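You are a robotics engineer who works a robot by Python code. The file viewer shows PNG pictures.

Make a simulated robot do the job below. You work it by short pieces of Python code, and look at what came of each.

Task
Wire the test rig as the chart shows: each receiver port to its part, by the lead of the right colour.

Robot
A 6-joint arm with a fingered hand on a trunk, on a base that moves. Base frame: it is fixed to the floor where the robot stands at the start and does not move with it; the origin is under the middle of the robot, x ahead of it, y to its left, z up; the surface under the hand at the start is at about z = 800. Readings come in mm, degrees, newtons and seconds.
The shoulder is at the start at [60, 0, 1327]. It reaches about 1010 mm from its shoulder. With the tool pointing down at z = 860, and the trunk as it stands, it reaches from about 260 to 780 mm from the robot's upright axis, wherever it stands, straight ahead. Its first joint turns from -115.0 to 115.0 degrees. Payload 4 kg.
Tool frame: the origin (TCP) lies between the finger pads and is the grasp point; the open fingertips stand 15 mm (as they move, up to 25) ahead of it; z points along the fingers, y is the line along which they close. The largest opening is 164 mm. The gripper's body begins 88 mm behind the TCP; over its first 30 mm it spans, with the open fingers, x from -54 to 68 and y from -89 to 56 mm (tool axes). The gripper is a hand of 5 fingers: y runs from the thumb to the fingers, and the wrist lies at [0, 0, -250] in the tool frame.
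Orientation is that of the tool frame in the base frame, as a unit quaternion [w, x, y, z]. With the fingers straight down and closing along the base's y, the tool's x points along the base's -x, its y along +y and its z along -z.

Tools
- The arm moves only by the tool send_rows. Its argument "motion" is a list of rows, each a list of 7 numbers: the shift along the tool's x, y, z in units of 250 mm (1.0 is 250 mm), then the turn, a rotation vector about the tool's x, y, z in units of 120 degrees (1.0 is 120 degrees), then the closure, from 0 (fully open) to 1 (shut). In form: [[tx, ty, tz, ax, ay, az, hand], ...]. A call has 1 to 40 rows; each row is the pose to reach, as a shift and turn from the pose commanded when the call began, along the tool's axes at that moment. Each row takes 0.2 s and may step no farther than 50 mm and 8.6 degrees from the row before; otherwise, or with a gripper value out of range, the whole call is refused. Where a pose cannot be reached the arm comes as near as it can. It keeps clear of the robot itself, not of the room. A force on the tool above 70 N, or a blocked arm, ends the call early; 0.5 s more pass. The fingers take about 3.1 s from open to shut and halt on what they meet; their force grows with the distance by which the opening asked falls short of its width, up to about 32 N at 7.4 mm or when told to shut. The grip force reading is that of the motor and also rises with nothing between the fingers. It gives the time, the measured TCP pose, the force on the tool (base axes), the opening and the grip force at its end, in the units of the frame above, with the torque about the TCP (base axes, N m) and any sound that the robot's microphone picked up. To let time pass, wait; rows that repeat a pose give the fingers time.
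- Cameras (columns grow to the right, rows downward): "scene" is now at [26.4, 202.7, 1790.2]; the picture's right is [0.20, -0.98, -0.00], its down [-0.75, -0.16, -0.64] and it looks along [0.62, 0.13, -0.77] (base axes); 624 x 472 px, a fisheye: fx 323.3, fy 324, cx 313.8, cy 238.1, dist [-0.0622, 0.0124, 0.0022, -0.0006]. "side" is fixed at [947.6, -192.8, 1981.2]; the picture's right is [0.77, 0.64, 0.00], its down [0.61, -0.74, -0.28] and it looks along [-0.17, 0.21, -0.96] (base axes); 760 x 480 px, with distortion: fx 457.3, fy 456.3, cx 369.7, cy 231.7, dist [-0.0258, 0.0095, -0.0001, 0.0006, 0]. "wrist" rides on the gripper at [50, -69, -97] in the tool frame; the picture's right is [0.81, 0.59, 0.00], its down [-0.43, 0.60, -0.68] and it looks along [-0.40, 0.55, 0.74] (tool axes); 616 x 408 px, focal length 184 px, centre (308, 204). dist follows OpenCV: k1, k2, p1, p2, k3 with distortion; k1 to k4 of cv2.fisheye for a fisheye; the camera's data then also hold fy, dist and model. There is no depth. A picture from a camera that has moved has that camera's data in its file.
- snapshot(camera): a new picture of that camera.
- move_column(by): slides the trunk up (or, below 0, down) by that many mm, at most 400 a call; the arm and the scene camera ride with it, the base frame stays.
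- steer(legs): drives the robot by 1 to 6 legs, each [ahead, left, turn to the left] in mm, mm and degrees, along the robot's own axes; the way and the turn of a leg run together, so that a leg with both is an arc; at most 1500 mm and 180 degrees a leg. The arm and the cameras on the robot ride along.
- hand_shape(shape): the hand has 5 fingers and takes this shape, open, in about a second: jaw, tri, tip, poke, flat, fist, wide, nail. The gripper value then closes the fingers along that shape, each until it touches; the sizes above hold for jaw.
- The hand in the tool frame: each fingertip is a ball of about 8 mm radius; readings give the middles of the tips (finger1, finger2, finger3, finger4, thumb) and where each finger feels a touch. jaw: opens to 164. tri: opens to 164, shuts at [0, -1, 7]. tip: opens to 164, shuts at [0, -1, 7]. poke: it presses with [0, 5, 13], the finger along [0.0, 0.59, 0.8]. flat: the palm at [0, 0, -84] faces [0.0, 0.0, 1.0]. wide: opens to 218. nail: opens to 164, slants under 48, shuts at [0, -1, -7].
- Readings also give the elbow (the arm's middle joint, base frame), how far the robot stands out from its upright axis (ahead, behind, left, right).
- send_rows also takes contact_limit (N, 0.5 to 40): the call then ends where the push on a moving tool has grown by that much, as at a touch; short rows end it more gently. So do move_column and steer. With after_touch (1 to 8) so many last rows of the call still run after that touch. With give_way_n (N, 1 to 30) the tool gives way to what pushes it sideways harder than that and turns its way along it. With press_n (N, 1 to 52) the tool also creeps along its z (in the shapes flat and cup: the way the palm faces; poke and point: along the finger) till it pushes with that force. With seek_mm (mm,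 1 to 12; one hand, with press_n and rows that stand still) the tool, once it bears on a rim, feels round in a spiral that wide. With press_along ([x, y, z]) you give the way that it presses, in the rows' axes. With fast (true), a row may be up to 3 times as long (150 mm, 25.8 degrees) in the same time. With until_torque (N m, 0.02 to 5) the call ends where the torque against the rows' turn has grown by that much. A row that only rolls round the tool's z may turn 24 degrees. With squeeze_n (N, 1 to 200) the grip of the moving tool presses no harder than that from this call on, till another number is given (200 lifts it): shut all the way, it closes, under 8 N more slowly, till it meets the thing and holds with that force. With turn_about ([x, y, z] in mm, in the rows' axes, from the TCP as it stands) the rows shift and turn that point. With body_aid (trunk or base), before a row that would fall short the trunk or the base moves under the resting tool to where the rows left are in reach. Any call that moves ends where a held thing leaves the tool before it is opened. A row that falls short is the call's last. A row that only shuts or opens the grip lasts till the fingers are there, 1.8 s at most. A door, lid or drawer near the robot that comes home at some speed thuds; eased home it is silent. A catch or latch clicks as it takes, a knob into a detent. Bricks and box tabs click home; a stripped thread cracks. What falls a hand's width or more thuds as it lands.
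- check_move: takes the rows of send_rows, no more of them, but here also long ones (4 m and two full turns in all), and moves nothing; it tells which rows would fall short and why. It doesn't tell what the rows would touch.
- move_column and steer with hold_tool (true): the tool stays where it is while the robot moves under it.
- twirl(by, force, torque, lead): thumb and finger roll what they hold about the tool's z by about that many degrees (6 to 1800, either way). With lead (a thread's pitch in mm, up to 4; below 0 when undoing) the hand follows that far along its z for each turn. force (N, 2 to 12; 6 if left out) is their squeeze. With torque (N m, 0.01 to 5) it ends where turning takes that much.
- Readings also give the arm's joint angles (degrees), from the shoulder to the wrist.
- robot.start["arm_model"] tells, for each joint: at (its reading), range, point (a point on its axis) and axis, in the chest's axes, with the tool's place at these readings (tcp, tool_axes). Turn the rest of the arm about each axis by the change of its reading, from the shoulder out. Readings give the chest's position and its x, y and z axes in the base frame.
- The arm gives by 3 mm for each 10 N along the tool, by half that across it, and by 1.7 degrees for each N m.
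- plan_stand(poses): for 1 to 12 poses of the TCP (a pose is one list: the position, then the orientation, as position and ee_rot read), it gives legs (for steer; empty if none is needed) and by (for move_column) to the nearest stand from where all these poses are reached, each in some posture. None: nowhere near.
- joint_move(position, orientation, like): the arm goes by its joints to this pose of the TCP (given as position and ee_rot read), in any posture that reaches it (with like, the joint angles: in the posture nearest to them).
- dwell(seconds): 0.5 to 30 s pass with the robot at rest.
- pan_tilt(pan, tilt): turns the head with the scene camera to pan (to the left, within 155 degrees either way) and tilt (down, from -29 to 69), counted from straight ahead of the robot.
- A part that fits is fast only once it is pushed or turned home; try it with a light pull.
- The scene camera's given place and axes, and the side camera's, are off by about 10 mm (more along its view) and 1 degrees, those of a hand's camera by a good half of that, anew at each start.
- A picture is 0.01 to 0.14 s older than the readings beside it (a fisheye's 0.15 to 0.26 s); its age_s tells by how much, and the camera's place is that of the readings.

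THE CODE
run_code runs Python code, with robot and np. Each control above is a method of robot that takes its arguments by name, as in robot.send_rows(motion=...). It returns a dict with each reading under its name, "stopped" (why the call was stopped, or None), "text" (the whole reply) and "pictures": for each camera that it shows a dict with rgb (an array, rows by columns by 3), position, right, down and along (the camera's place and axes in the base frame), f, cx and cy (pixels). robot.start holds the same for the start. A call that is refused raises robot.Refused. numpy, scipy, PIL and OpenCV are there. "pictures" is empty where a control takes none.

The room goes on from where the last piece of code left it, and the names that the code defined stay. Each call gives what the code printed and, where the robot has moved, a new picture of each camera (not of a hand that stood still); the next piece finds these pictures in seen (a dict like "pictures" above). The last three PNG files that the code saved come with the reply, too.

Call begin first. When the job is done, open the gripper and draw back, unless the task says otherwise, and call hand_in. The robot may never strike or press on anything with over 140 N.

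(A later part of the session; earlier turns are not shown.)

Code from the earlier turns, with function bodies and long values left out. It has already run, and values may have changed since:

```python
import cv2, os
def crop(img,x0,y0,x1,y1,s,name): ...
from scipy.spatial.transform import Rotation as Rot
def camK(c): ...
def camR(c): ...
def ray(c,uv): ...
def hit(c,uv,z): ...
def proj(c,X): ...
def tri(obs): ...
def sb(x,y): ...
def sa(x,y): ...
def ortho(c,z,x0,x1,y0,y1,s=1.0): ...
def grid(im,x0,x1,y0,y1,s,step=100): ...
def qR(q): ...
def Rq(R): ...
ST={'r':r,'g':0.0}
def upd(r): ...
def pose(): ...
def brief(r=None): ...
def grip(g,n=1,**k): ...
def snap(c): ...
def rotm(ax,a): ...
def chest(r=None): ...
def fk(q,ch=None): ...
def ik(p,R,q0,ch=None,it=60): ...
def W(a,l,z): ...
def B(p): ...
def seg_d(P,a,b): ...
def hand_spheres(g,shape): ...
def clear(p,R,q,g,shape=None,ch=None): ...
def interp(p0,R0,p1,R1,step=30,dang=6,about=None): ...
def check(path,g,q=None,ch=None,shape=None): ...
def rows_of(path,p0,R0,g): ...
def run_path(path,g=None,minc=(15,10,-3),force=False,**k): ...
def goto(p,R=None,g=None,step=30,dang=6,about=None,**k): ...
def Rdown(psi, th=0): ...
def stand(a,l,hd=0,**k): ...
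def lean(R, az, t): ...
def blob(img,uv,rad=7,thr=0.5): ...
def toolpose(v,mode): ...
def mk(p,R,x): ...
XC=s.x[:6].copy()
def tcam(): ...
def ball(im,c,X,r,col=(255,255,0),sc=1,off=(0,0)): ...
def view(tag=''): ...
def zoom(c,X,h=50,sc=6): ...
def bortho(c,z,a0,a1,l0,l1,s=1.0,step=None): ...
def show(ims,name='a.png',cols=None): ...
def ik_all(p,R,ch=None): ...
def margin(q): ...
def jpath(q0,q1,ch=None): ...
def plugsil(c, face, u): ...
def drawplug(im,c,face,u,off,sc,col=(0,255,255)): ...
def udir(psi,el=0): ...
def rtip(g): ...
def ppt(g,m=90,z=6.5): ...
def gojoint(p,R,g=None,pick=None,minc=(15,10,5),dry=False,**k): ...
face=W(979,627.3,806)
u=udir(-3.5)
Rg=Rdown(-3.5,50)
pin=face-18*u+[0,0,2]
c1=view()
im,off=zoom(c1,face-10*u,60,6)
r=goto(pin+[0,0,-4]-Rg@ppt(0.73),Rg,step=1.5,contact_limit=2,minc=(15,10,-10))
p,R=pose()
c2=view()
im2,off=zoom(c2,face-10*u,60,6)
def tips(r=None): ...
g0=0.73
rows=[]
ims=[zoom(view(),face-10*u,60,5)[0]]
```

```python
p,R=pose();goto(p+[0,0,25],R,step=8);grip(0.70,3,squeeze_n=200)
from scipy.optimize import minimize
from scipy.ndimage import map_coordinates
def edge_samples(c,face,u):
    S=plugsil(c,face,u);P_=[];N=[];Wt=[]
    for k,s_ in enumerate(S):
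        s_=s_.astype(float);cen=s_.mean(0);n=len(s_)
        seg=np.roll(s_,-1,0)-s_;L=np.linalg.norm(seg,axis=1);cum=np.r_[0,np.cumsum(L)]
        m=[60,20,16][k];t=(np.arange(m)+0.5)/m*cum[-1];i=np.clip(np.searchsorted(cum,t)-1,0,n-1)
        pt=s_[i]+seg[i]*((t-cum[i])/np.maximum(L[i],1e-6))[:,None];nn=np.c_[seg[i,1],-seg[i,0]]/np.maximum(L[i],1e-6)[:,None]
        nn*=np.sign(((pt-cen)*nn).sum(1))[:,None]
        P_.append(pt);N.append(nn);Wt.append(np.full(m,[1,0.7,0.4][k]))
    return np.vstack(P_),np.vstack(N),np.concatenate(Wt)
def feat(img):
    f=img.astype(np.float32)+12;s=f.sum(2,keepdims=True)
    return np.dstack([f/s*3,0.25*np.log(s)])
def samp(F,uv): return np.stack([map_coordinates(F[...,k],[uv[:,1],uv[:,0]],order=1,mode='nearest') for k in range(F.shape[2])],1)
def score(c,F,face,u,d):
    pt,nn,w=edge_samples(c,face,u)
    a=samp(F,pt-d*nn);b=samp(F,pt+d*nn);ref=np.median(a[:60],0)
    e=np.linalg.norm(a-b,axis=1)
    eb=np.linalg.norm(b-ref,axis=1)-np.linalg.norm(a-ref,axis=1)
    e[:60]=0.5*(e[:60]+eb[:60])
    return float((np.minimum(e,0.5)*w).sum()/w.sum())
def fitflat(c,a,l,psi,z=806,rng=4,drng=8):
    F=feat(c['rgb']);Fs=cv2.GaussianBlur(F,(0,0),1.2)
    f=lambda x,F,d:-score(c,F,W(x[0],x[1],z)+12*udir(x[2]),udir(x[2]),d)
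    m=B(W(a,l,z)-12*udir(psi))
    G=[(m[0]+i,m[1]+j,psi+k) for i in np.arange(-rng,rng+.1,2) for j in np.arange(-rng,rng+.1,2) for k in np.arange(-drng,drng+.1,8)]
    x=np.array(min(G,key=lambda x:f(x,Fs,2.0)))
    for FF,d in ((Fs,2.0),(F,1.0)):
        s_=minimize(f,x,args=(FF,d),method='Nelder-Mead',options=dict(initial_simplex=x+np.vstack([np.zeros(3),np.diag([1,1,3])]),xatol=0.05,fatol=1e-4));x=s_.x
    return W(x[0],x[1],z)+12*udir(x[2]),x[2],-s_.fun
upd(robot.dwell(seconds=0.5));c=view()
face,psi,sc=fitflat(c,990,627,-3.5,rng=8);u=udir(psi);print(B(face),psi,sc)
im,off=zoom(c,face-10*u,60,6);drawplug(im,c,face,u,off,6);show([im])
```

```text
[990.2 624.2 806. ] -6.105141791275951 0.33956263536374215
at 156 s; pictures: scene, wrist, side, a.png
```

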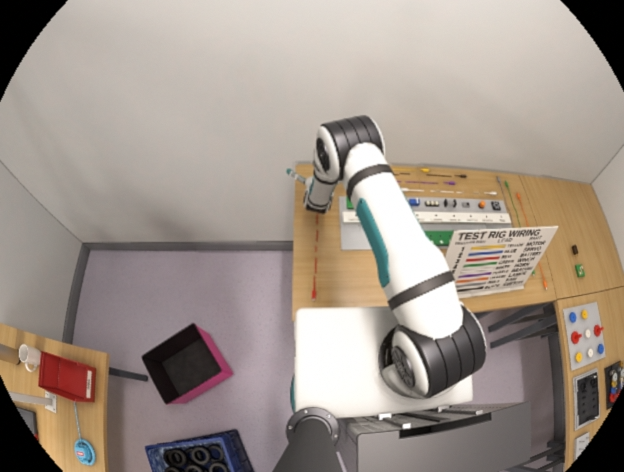

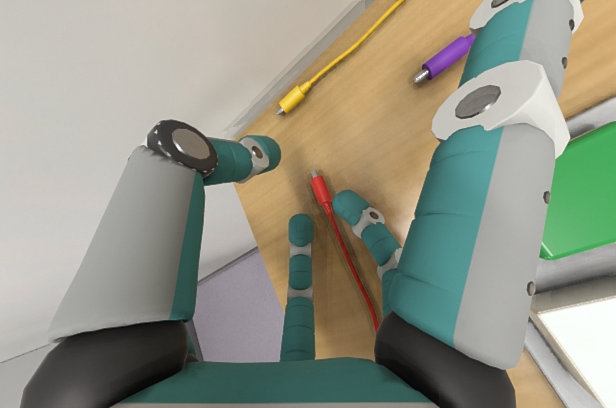

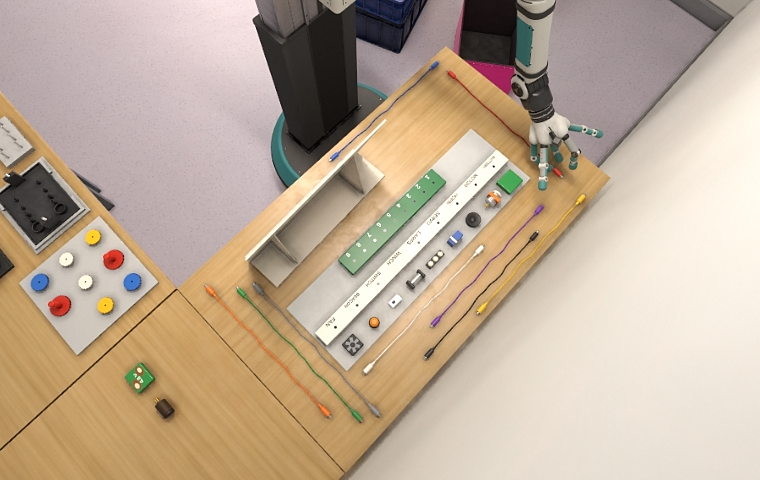

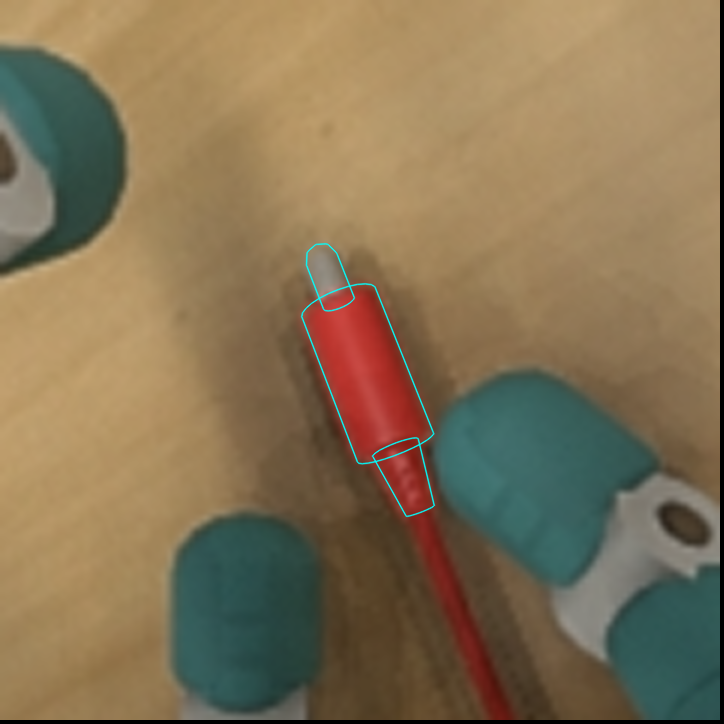

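```python
def tipsB(r=None):
    r=r or ST['r'];p,R=pose();return B(np.array(r['fingertips'])@R.T+p)
Rg=Rdown(psi,38);pin=face-16*u+[0,0,2]
grip(0.74,2)
goto(pin+[0,0,10]-Rg@ppt(0.74),Rg,step=8,dang=4)
r=goto(pin+[0,0,-4]-Rg@ppt(0.74),Rg,step=1.5,contact_limit=2,minc=(15,10,-10));tips();print(tipsB()[1:3])
def closeto(g1,follow=1.0,n=None,m=90):
    g0=ST['g'];n=n or max(2,int(abs(g1-g0)/0.012));rows=[]
    for g in np.linspace(g0,g1,n+1)[1:]:
        d=(ppt(g0,m)-ppt(g,m))*follow;rows.append([float(d[0]/250),float(d[1]/250),0,0,0,0,float(g)])
    ST['g']=g1;return upd(robot.send_rows(motion=rows))
ims=[]
closeto(0.81);tips();print(tipsB()[1:3]);ims.append(zoom(view(),face-10*u,50,5)[0])
closeto(0.89,0.6);tips();print(tipsB()[1:3]);ims.append(zoom(view(),face-10*u,50,5)[0])
p,R=pose();goto(p+[0,0,30],R,step=5);tips();ims.append(zoom(view(),face-10*u+[0,0,30],50,5)[0])
show(ims)
```

```text
STOPPED stopped in row 9: the force on the tool changed by as much as was asked; the commanded pose now lies on the row's line, as far along as the tool got
gap 42.4 ff 0.0 F [-0.5, 0.6, 0.5] tips [[109.3, -35.6, -7.6], [17.2, 22.4, 5.5], [-17.5, 23.1, 6.4], [-112.0, -35.8, -10.4], [0.4, -29.1, 6.9]] touch [None, [16.6, 31.1, 10.7], [-16.4, 31.7, 11.7], None, None] stop stopped in row 9: the force on the tool changed by as much as was asked; the commanded pose now lies on the row's line, as far along as the tool got
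[[972.6 609.4 809.7]
 [976.1 643.9 808.4]]
gap 31.2 ff 0.2 F [0.0, 0.0, 0.0] tips [[112.9, -36.9, -11.6], [13.1, 17.8, 5.5], [-13.0, 17.7, 5.7], [-113.6, -34.8, -10.9], [0.6, -23.7, 6.6]] touch None stop None
[[974.6 615.3 810.9]
 [977.4 641.3 810.7]]
gap 17.1 ff 12.1 F [-0.1, 0.8, -0.4] tips [[89.2, -29.1, 5.2], [11.0, 6.2, 3.7], [-10.9, 7.8, 3.6], [-98.3, -33.3, 0.8], [0.3, -7.1, 0.5]] touch [None, [5.3, 8.5, 5.9], [-5.7, 8.4, 6.2], None, None] stop stopped in row 6: the held thing left the tool; the commanded pose is now the measured one
[[981.5 614.9 816.3]
 [982.4 636.9 815.3]]
gap 17.1 ff 0.1 F [0.0, 0.1, -1.0] tips [[109.1, -35.9, -8.1], [9.8, 13.3, 7.2], [-10.8, 14.2, 6.4], [-113.3, -36.8, -10.8], [-0.2, -16.1, 7.9]] touch None stop None
at 167 s; pictures: scene, wrist, side, a.png
```

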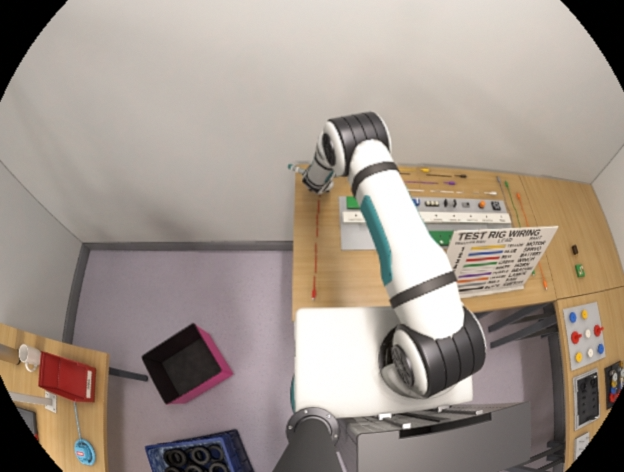

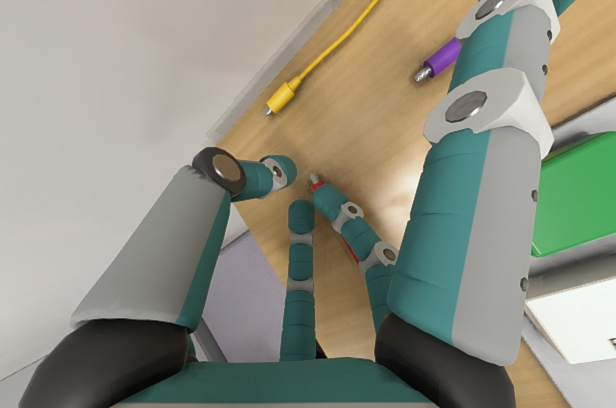

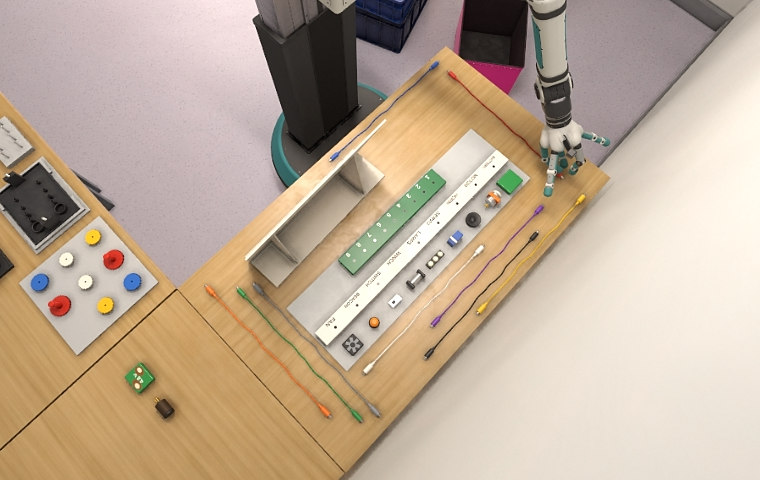

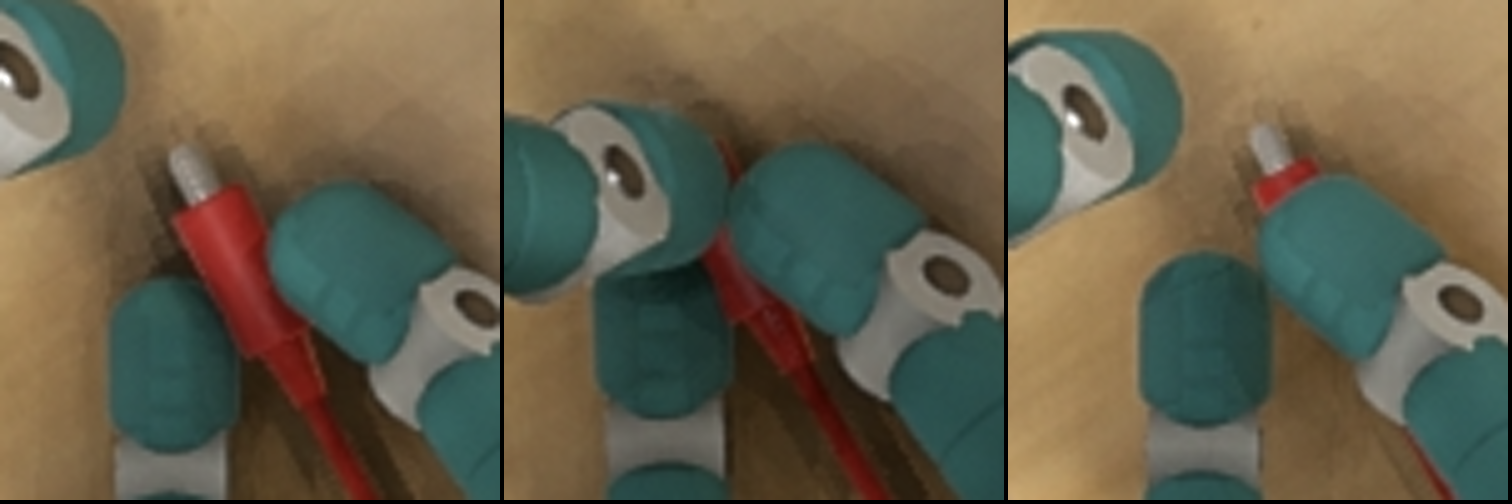

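```python
grip(0.70,3,squeeze_n=3)
upd(robot.dwell(seconds=0.5));c=view()
face,psi,sc=fitflat(c,992,625,-6,rng=8);u=udir(psi);print(B(face),psi,sc)
def thumbpt(g): return np.array([0,-rtip(g),6.7])
ZT=800.0
def at(s,h): return np.r_[(face+u*s)[:2],ZT+h]
Rg=Rdown(psi,5)
gojoint(at(0,60)-Rg@thumbpt(0.70),Rg,dry=True)
gojoint(at(0,60)-Rg@thumbpt(0.70),Rg);brief()
goto(at(25,30)-Rg@thumbpt(0.70),Rg,step=10);upd(robot.dwell(seconds=0.5));c=view()
face,psi,sc=fitflat(c,*B(face)[:2],psi);u=udir(psi);print(B(face),psi,sc)
im,off=zoom(c,face-10*u,60,6);drawplug(im,c,face,u,off,6);show([im])
```

```text
[992.4 624.6 806. ] -6.976815075926234 0.3451171135946886
293 [ -13.9   77.     0.    59.4   -2.7   38.9 -156.9] [314.8  37.9  28.2]
t 172.6 p [1012.4, 541.7, 866.4] F [-0.4, 0.0, 0.0] T [-0.02, 0.03, -0.03] gap 47.7 ff 0.1 q [-13.9, 76.5, 0.0, 59.7, -2.6, 39.0, -157.3] stop None
   > joints allow a turn about the tool's z of: [330.0, -10.0]
[991.9 624.7 806. ] -6.643482836361038 0.27001731127352263
at 174 s; pictures: scene, wrist, side, a.png
```

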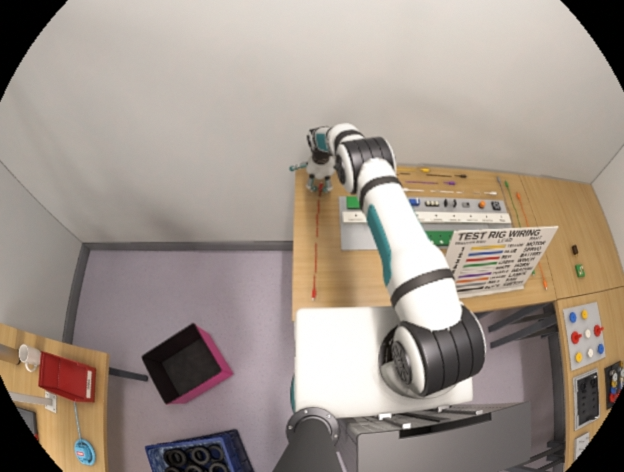

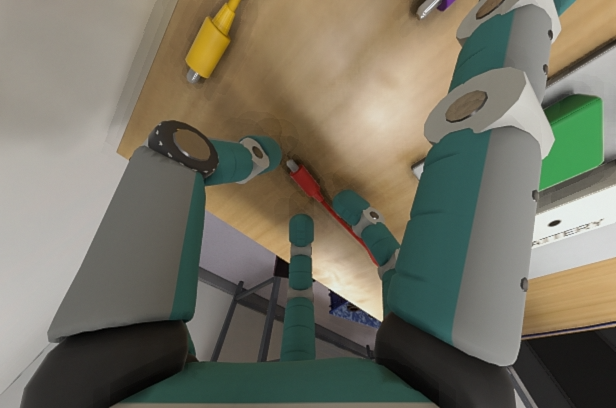

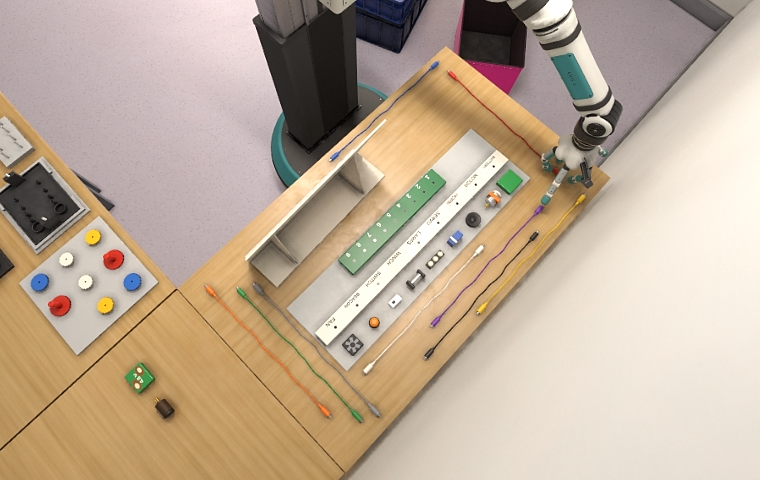

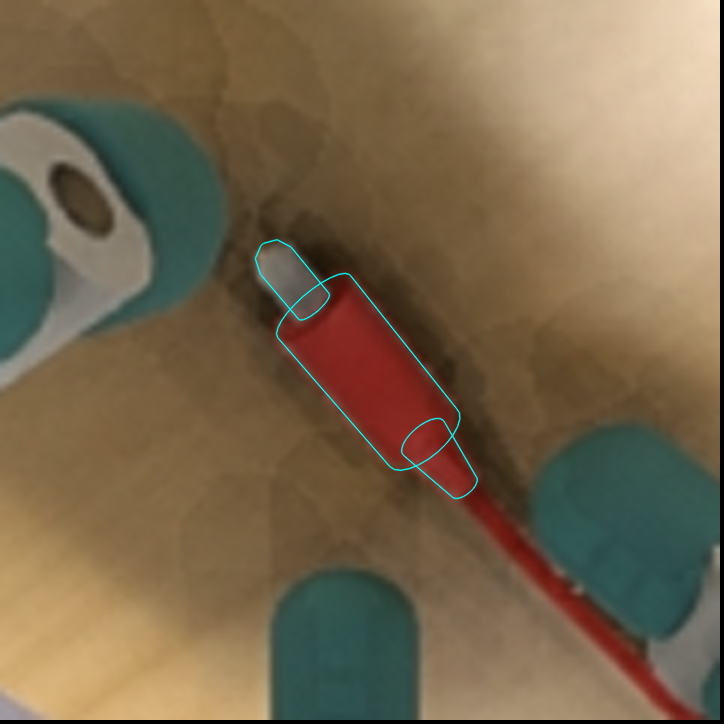

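```python
ST['cmd']=(c['p'],c['R'])
def mpose(r=None):
    r=r or ST['r'];return np.array(r['position'],float),qR(r['ee_rot'])
def pose(): return ST['cmd'][0].copy(),ST['cmd'][1].copy()
def upd(r,cmd=None,keep=False):
    ST['r']=r
    if r['stopped'] or (cmd is None and not keep): ST['cmd']=mpose(r);ST['fresh']=True
    elif cmd is not None: ST['cmd']=(np.array(cmd[0],float),np.array(cmd[1]));ST['fresh']=False
    return r
def grip(g,n=1,**k):
    ST['g']=g;return upd(robot.send_rows(motion=[[0,0,0,0,0,0,g]]*n,**k),keep=True)
def wait(s=0.5): return upd(robot.dwell(seconds=s),keep=True)
def send(path,gs,**k):
    if np.isscalar(gs): gs=[gs]*len(path)
    gs=list(gs);path=list(path)
    while path:
        p0,R0=pose();part,path=path[:40],path[40:];gp,gs=gs[:40],gs[40:]
        rows=[rows_of([x],p0,R0,g)[0] for x,g in zip(part,gp)]
        r=upd(robot.send_rows(motion=rows,**k),cmd=part[-1]);ST['g']=gp[-1]
        if r['stopped']: break
    return r
def run_path(path,g=None,minc=(15,10,-3),force=False,**k):
    g=ST['g'] if g is None else g
    m,e,j,q=check(path,g)
    if not force and (e>5e-3 or j>35 or (m<np.array(minc)).any()):
        raise RuntimeError(f'path not ok: clear {m} err {e:.4f} jump {j:.0f} q {q}')
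    r=send(path,g,**k)
    if not r['stopped']:
        d=np.linalg.norm(mpose()[0]-pose()[0]);da=np.degrees(Rot.from_matrix(mpose()[1].T@pose()[1]).magnitude())
        if d>6 or da>2.5: print('OFF by',round(d,1),round(da,1),r['text'][-300:])
    return r
def view(tag='',fuse=True):
    v=robot.snapshot(camera='wrist')['pictures']['wrist']
    v['tp'],v['tR']=mpose();p,R=toolpose(v,'avg')
    pc,Rc=pose()
    if not ST.get('fresh') and np.linalg.norm(pc-p)<3.5:
        p=(p+pc)/2;R=Rot.from_matrix([R,Rc]).mean().as_matrix()
    if fuse: ST['cmd']=(p,R);ST['fresh']=True
    c=mk(p,R,XC);c.update(rgb=v['rgb'],raw=v,p=p,R=R,tag=tag)
    return c
def tipsB(r=None):
    r=r or ST['r'];p,R=mpose(r);return B(np.array(r['fingertips'])@R.T+p)
def zt(c,X=(0,0,10),h=55,sc=5): return zoom(c,c['p']+c['R']@np.array(X,float),h,sc)[0]
Rg=Rdown(psi,5);ims=[]
goto(at(11,20)-Rg@thumbpt(0.70),Rg,step=6);ims.append(zt(view(fuse=False)))
for s_,h in [(11.3,15),(12.5,12.5)]:
    goto(at(s_,h)-Rg@thumbpt(0.70),Rg,step=1.5);wait();tips();print(tipsB()[[1,2,4]]);ims.append(zt(view(fuse=False)))
show(ims)
```

```text
gap 48.3 ff 0.0 F [0.4, 0.2, 0.0] tips [[109.1, -35.9, -8.1], [19.1, 27.2, 7.2], [-19.2, 26.2, 7.1], [-113.3, -36.8, -10.8], [0.5, -32.2, 7.5]] touch [None, None, None, None, [0.6, -28.4, 12.7]] stop None
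[[ 942.   611.9  808.9]
 [ 947.5  649.8  809.1]
 [1002.9  623.4  813.9]]
gap 48.7 ff 0.1 F [-1.8, 0.2, 5.2] tips [[109.1, -35.9, -8.1], [19.3, 26.6, 6.3], [-18.8, 26.4, 6.3], [-113.3, -36.8, -10.8], [-0.8, -32.7, 6.8]] touch [None, [14.0, 27.5, 14.0], [-14.1, 28.9, 15.0], None, [0.1, -27.8, 11.6]] stop None
[[ 945.   612.   809.5]
 [ 949.6  649.9  809.5]
 [1006.1  625.1  814. ]]
at 178 s; pictures: scene, wrist, side, a.png
```

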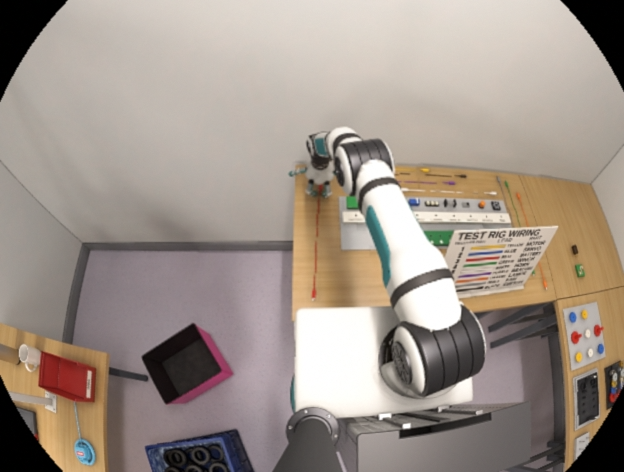

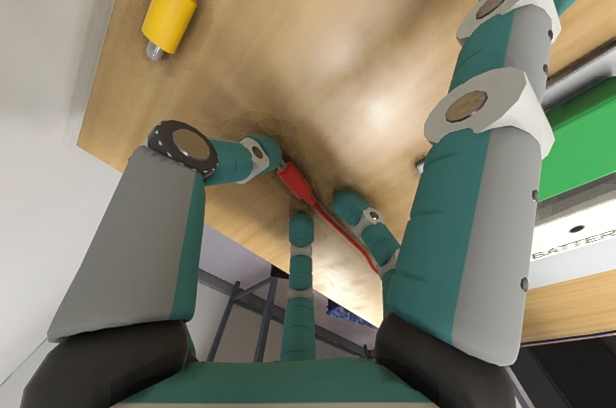

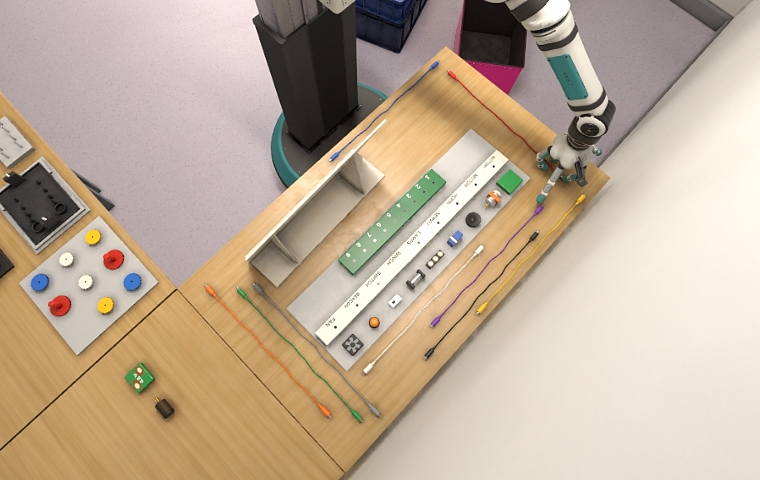

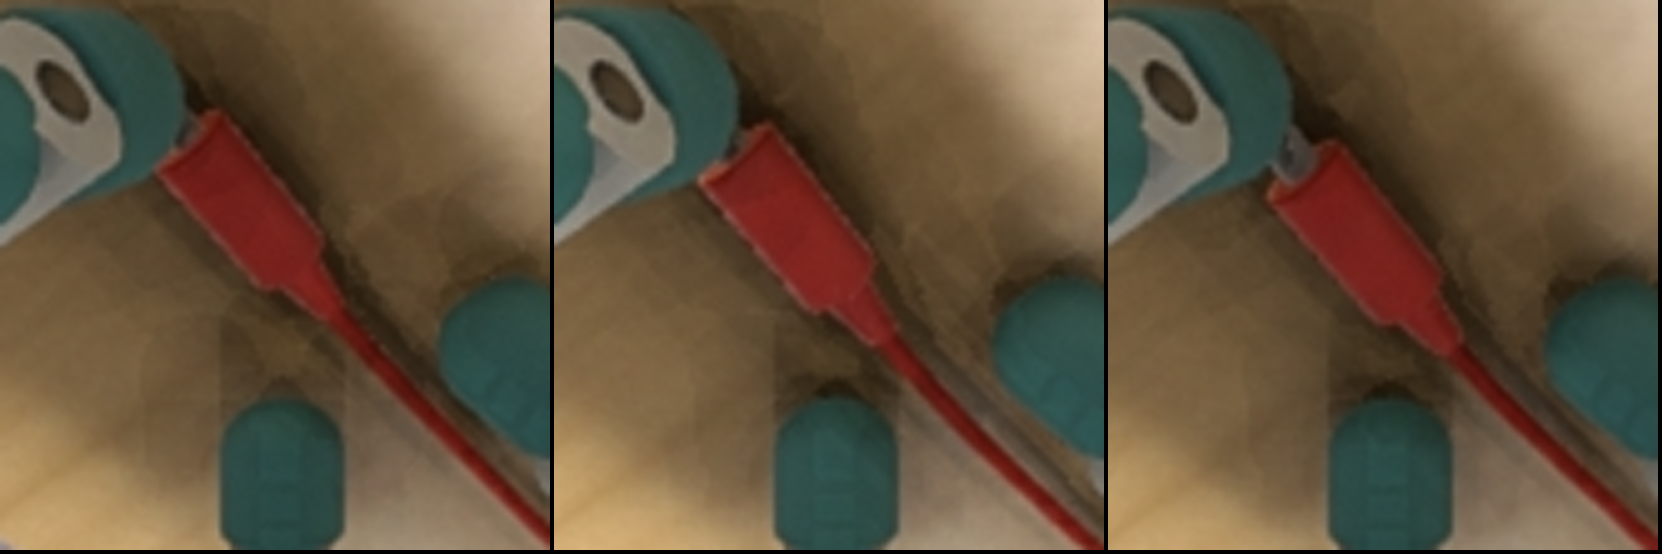

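```python
def nm(f,x,steps,**k):
    s_=minimize(f,x,method='Nelder-Mead',options=dict(initial_simplex=np.array(x)+np.vstack([np.zeros(len(x)),np.diag(steps)]),xatol=0.05,fatol=1e-4,maxfev=600),**k);return s_.x,s_.fun
def tilted(x,zt_=800.5):
    b=np.radians(x[3]);uu=udir(x[2],-x[3]);h=max(6*np.cos(b),2.5+7.5*np.sin(b))
    return W(x[0],x[1],zt_+h),uu
def fittilt(c,face,psi,bs=(0,10,20,30),rng=4):
    F=feat(c['rgb']);Fs=cv2.GaussianBlur(F,(0,0),1.0);a,l,_=B(face);out=[]
    for b in bs:
        G=[(a+i,l+j,psi+k,b) for i in np.arange(-rng,rng+.1,2) for j in np.arange(-rng,rng+.1,2) for k in (-8,0,8)]
        x=min(G,key=lambda x:-score(c,Fs,*tilted(x),1.8))
        x,fv=nm(lambda x:-score(c,F,*tilted(x),1.0),np.array(x,float),[1,1,3,3]);out.append((fv,x))
    out.sort(key=lambda t:t[0]);print([(round(-a,3),b) for a,b in out]);return out[0][1]
c=view(fuse=False);x=fittilt(c,face,psi)
im,off=zoom(c,face-10*u,55,8);drawplug(im,c,*tilted(x),off,8);show([im])
```

```text
[(np.float64(0.23), array([990.5, 624. ,  -6.8,   2.5])), (np.float64(0.224), array([990.5, 624.1,   0.8,  13.8])), (np.float64(0.223), array([990.8, 624.1,   0.8,  14.2])), (np.float64(0.206), array([990.8, 624. ,   1. ,  22.2]))]
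at 178 s; pictures: a.png
```

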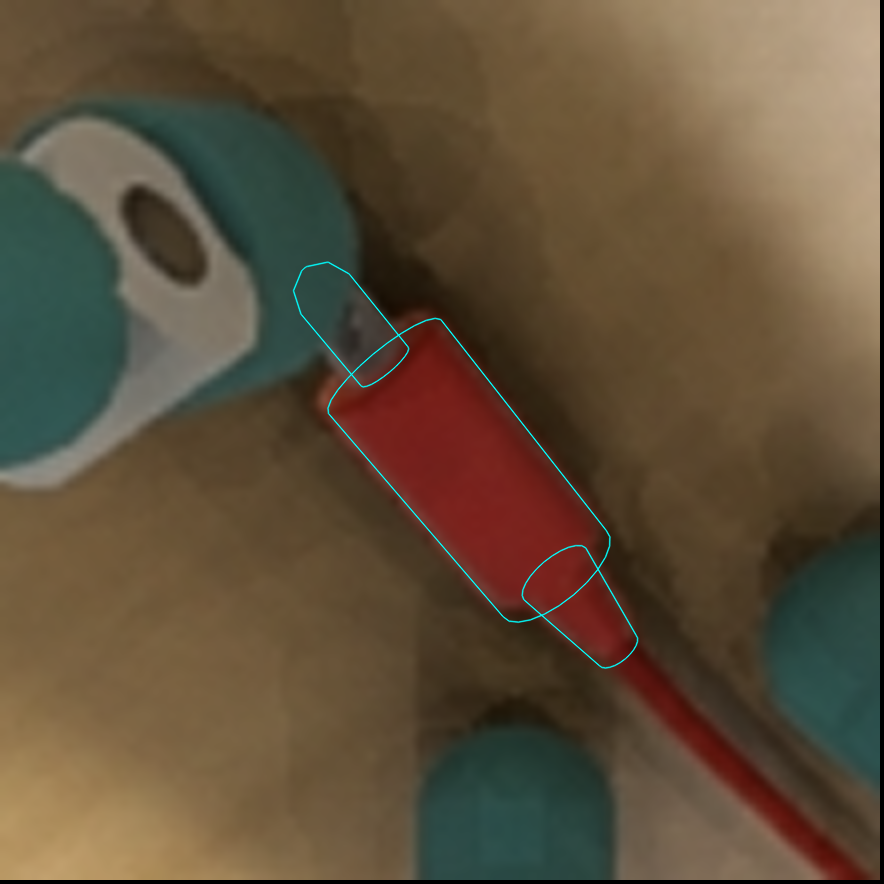

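```python
ZT=801.0
goto(at(20,26)-Rg@thumbpt(0.70),Rg,step=6);wait();c=view()
face,psi,sc=fitflat(c,*B(face)[:2],psi);u=udir(psi);print(B(face),psi,sc)
Rg=Rdown(psi,1);ims=[]
goto(at(9,19)-Rg@thumbpt(0.70),Rg,step=6)
for s_,h in [(9,15),(9.5,13),(10,11)]:
    goto(at(s_,h)-Rg@thumbpt(0.70),Rg,step=1.0);wait();tips();print(tipsB()[[1,2,4]]);c=view(fuse=False)
    x=fittilt(c,face,psi,bs=(5,20),rng=2);im,off=zoom(c,face-10*u,45,6);drawplug(im,c,*tilted(x),off,6);ims.append(im)
show(ims)
```

```text
[990.6 624.6 806. ] -7.256940884218595 0.2624053547705584
gap 48.1 ff 0.1 F [1.1, 0.3, 1.2] tips [[109.1, -35.9, -8.1], [19.2, 26.8, 6.8], [-19.2, 27.1, 6.6], [-113.3, -36.8, -10.8], [0.5, -31.7, 7.3]] touch None stop None
[[938.5 612.4 814.8]
 [943.  650.6 815.2]
 [998.9 623.7 815.5]]
[(np.float64(0.22), array([989. , 626.1,  -2.9,   8.8])), (np.float64(0.211), array([989.2, 626.2,   2.6,  18.1]))]
gap 47.7 ff 0.0 F [-0.1, 0.3, 0.0] tips [[109.1, -35.9, -8.1], [19.2, 26.8, 6.8], [-19.2, 27.1, 6.6], [-113.3, -36.8, -10.8], [0.9, -31.4, 6.5]] touch [None, None, None, None, [-1.1, -29.8, 12.9]] stop None
[[937.9 612.3 813.1]
 [942.4 650.4 813.5]
 [997.9 623.2 814.6]]
[(np.float64(0.248), array([988.9, 626.4,  -7.5,   7.6])), (np.float64(0.236), array([988.8, 626.6,  -0. ,  22.2]))]
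gap 49.0 ff 0.1 F [0.6, -0.2, 0.3] tips [[109.1, -35.9, -8.1], [19.9, 25.3, 6.3], [-19.2, 27.1, 6.6], [-113.3, -36.8, -10.8], [0.9, -31.4, 6.5]] touch [None, None, None, None, [-1.2, -28.6, 11.5]] stop None
[[ 941.4  610.5  810.3]
 [ 944.4  649.5  810.2]
 [1000.   622.4  811.3]]
[(np.float64(0.275), array([989.4, 625.9, -14.3,   4.9])), (np.float64(0.269), array([990.6, 626. ,  -5.8,  21.2]))]
at 186 s; pictures: scene, wrist, side, a.png
```

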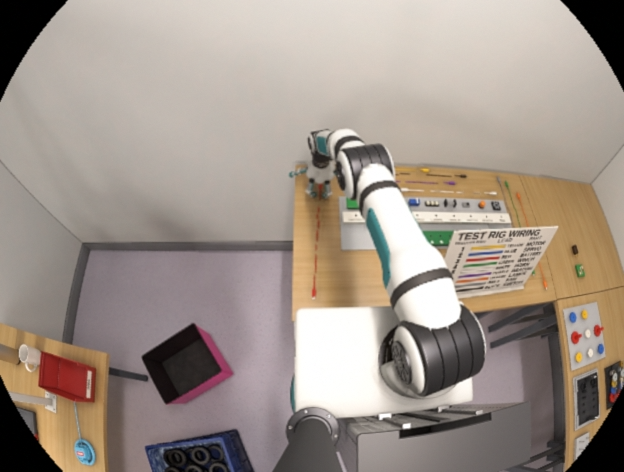

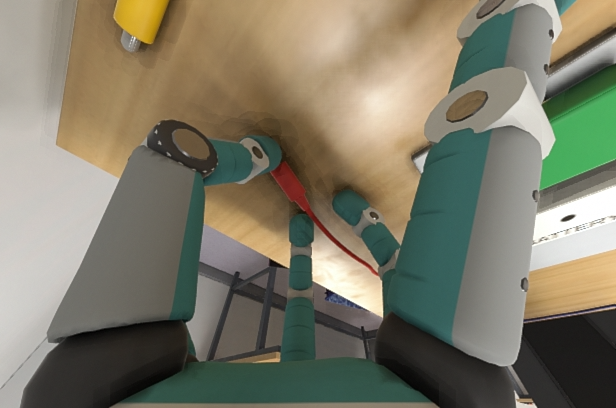

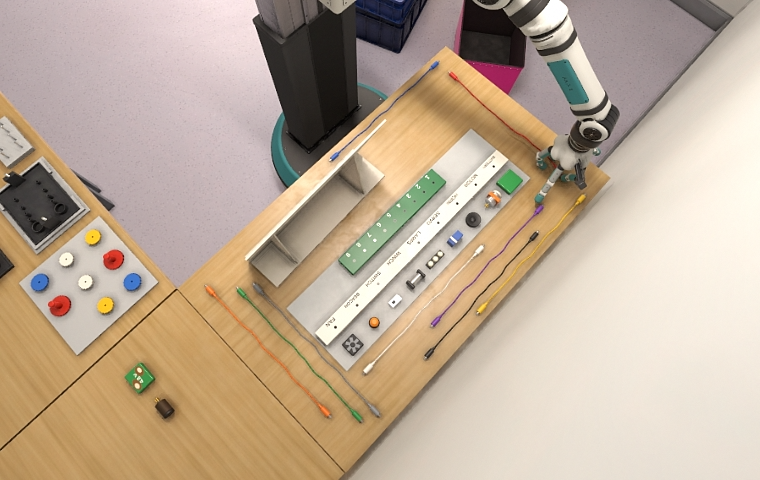

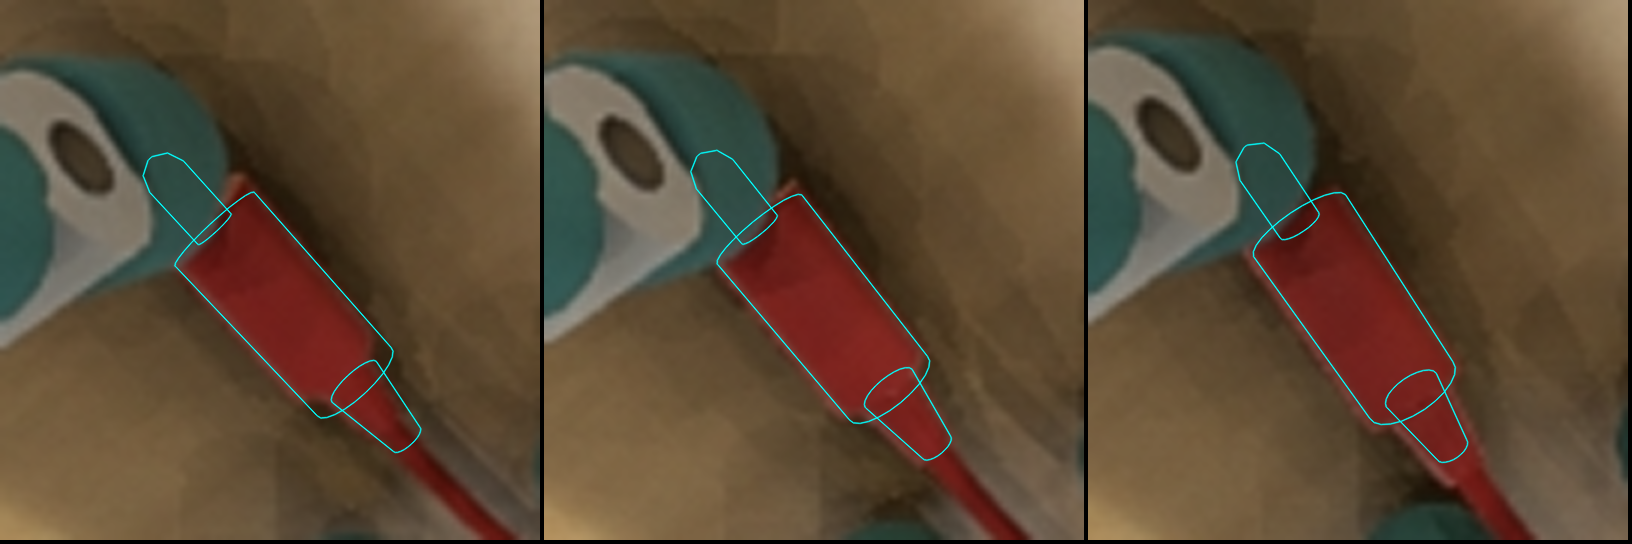

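```python
def close_thumb(g1,n=None):
    g0=ST['g'];n=n or max(2,int(abs(g1-g0)/0.015));p,R=pose();T=p+R@thumbpt(g0)
    gs=np.linspace(g0,g1,n+1)[1:]
    return send([(T-R@thumbpt(g),R) for g in gs],gs)
ims=[]
for g in (0.80,0.85,0.89):
    close_thumb(g);wait();tips();print(tipsB()[[1,2,4]]);c=view(fuse=False);ims.append(zt(c,h=50,sc=5))
show(ims)
```

```text
gap 32.8 ff 0.1 F [0.8, 1.1, 0.8] tips [[111.9, -35.1, -9.2], [14.6, 20.6, 7.0], [-13.3, 19.9, 7.0], [-112.9, -36.1, -9.9], [-0.6, -23.7, 6.7]] touch None stop None
[[953.2 614.7 810.4]
 [957.3 642.3 810.6]
 [999.  624.3 811.6]]
gap 27.3 ff 3.3 F [-0.2, -0.4, 0.4] tips [[104.7, -33.9, -4.3], [12.2, 15.2, 6.0], [-12.1, 16.6, 5.6], [-101.8, -32.5, -2.8], [-0.7, -19.6, 4.6]] touch [None, [4.7, 15.4, 7.9], [-5.9, 14.4, 8.8], None, [-4.1, -14.2, 10.4]] stop None
[[962.7 616.  810.2]
 [964.3 640.3 810.7]
 [998.8 624.5 812.3]]
gap 27.4 ff 3.0 F [0.4, 0.3, 1.5] tips [[102.5, -32.8, -2.3], [11.6, 15.3, 5.9], [-11.9, 15.2, 5.2], [-99.9, -32.7, -2.2], [0.3, -18.1, 4.8]] touch [None, [4.6, 15.2, 9.1], [-7.1, 15.4, 9.3], None, None] stop None
[[ 967.2  615.7  811.5]
 [ 970.2  639.   812.3]
 [1001.8  622.8  813.2]]
at 191 s; pictures: scene, wrist, side, a.png
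```

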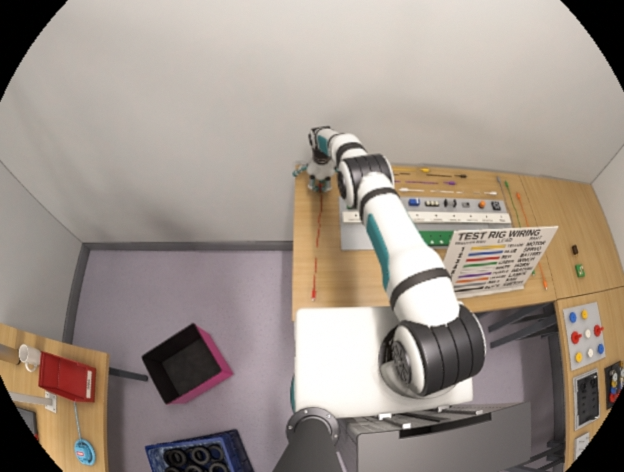

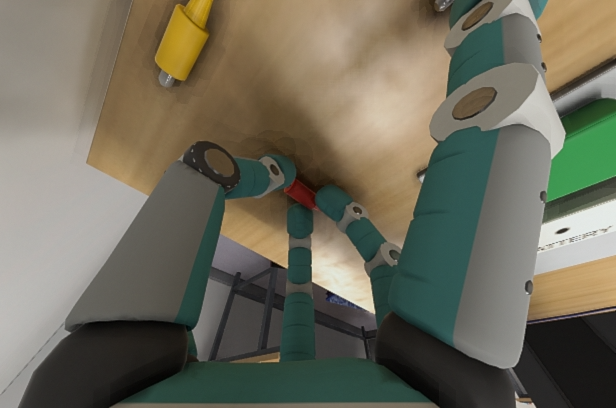

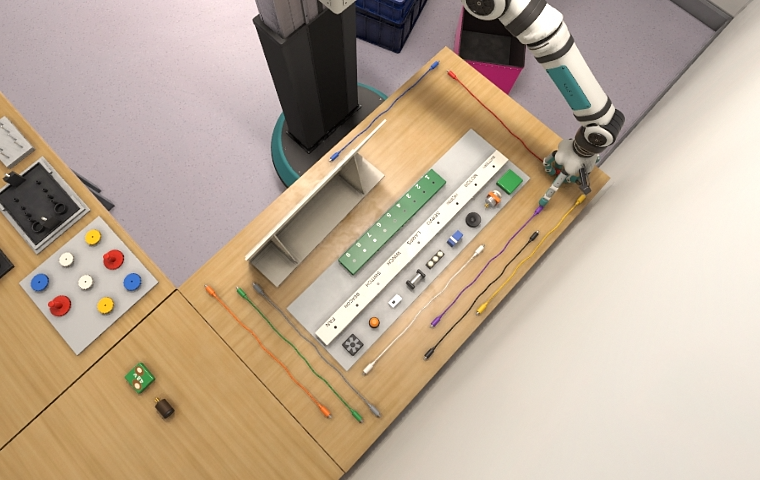

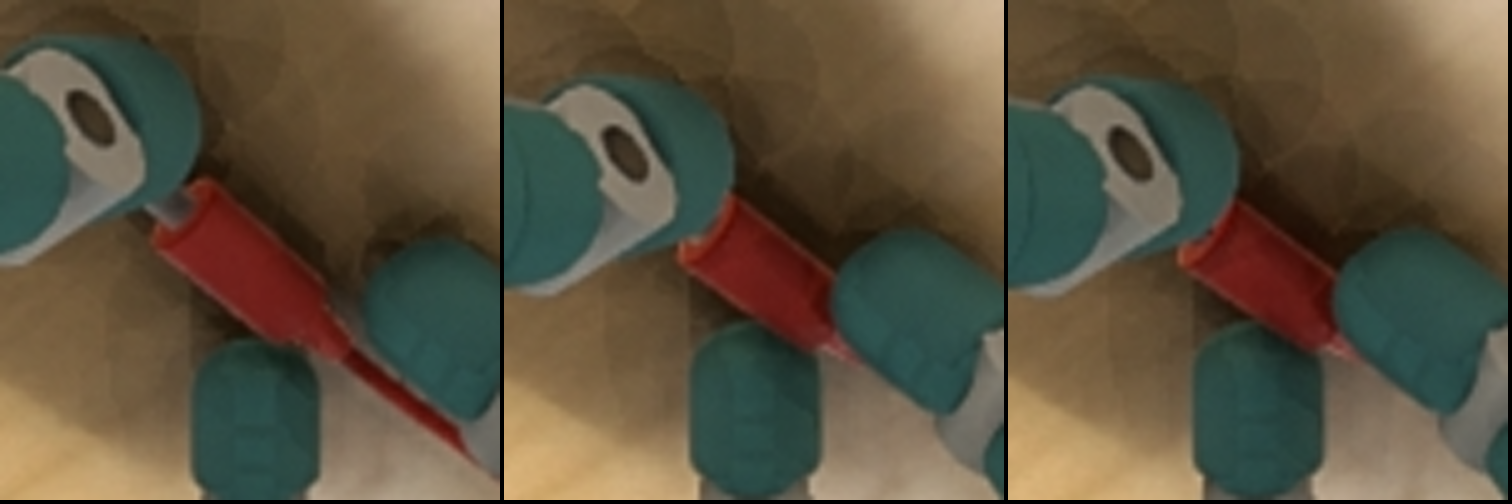

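```python
ims=[]
p,R=pose();goto(p+[0,0,12],R,step=3);tips();ims.append(zt(view(fuse=False),h=50))
wait(3);tips();ims.append(zt(view(fuse=False),h=50))
show(ims)
```

```text
STOPPED stopped in row 3: the held thing left the tool; the commanded pose is now the measured one
gap 25.3 ff 2.7 F [-1.0, -0.7, -0.4] tips [[110.9, -36.1, -9.5], [11.8, 15.8, 6.7], [-11.4, 16.1, 6.5], [-111.1, -35.6, -9.1], [0.4, -19.4, 6.3]] touch None stop stopped in row 3: the held thing left the tool; the commanded pose is now the measured one
gap 20.8 ff 3.2 F [1.1, -0.2, 1.4] tips [[106.6, -35.2, -6.2], [10.9, 13.9, 6.4], [-10.0, 12.9, 5.3], [-103.8, -34.5, -3.4], [-0.4, -16.1, 5.5]] touch [None, [6.0, 14.7, 14.3], [-5.7, 14.7, 15.9], None, [-5.0, -15.8, 15.4]] stop None
at 195 s; pictures: scene, wrist, side, a.png
```

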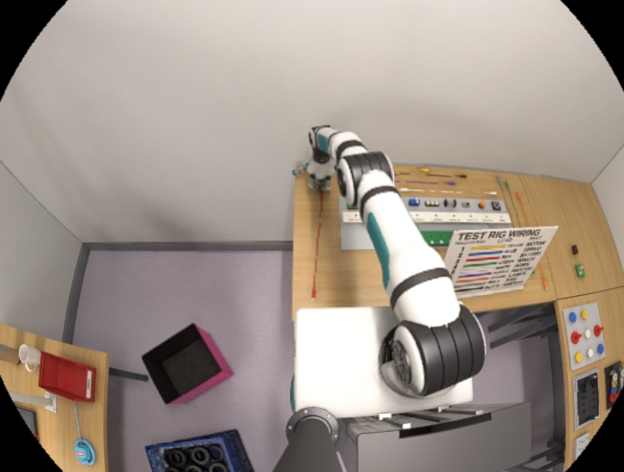

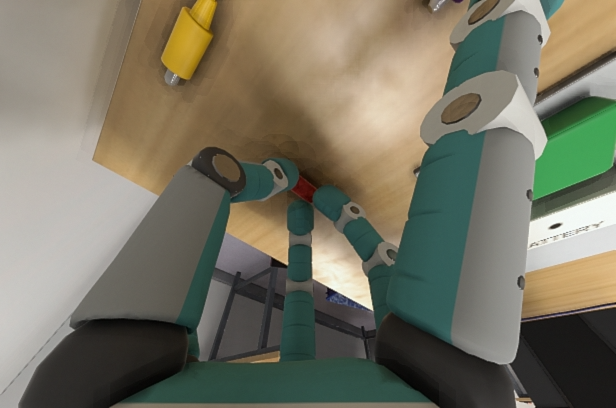

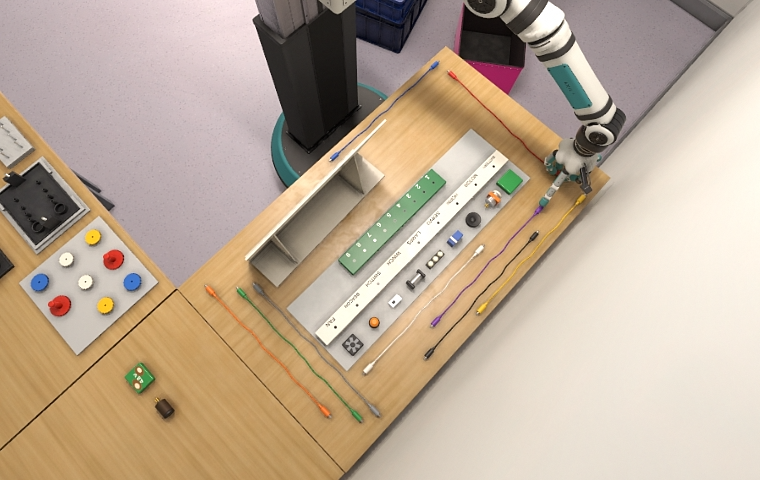

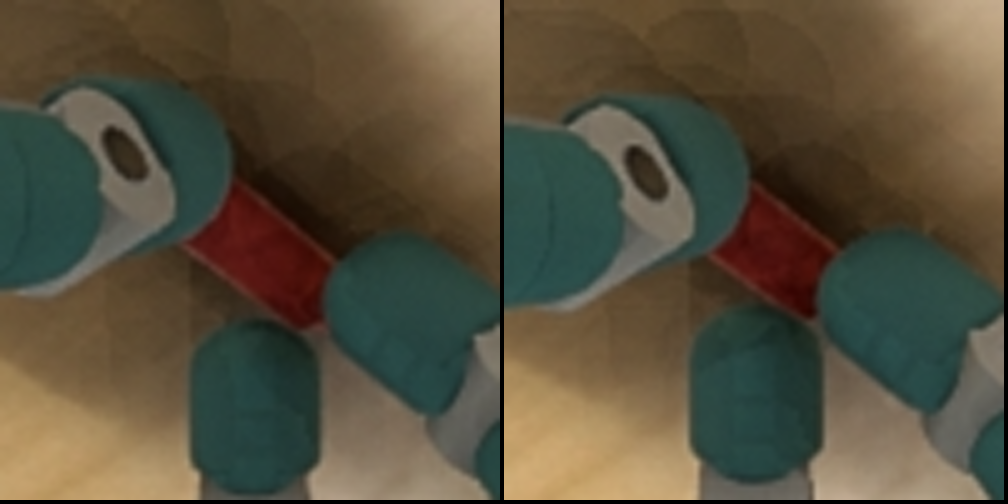

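```python
grip(0.72,3,squeeze_n=200)
p,R=pose();goto(p+[0,0,40],R,step=10)
goto(W(800,620,930),Rdown(-7),step=25)
stand(170,470)
gojoint(W(560,650,860),Rdown(90),dry=True)
gojoint(W(560,650,860),Rdown(90));wait();brief()
c=view()
show([bortho(c,806,480,640,590,720,5,10)])
```

```text
stand [174.3 473.6] 0.2999999999999998 None
331 [-27.5  54.3   0.  122.3   1.5   3.3 116.2] [245.8 279.5  45. ]
t 211.2 p [612.2, 597.5, 860.8] F [-0.1, 0.3, 0.3] T [-0.03, 0.01, -0.02] gap 45.9 ff 0.1 q [-27.5, 54.0, 0.0, 123.1, 4.6, 2.8, 113.0] stop None
   > mean force: [-0.16, 0.09, -0.46]
at 211 s; pictures: scene, wrist, side, a.png
```

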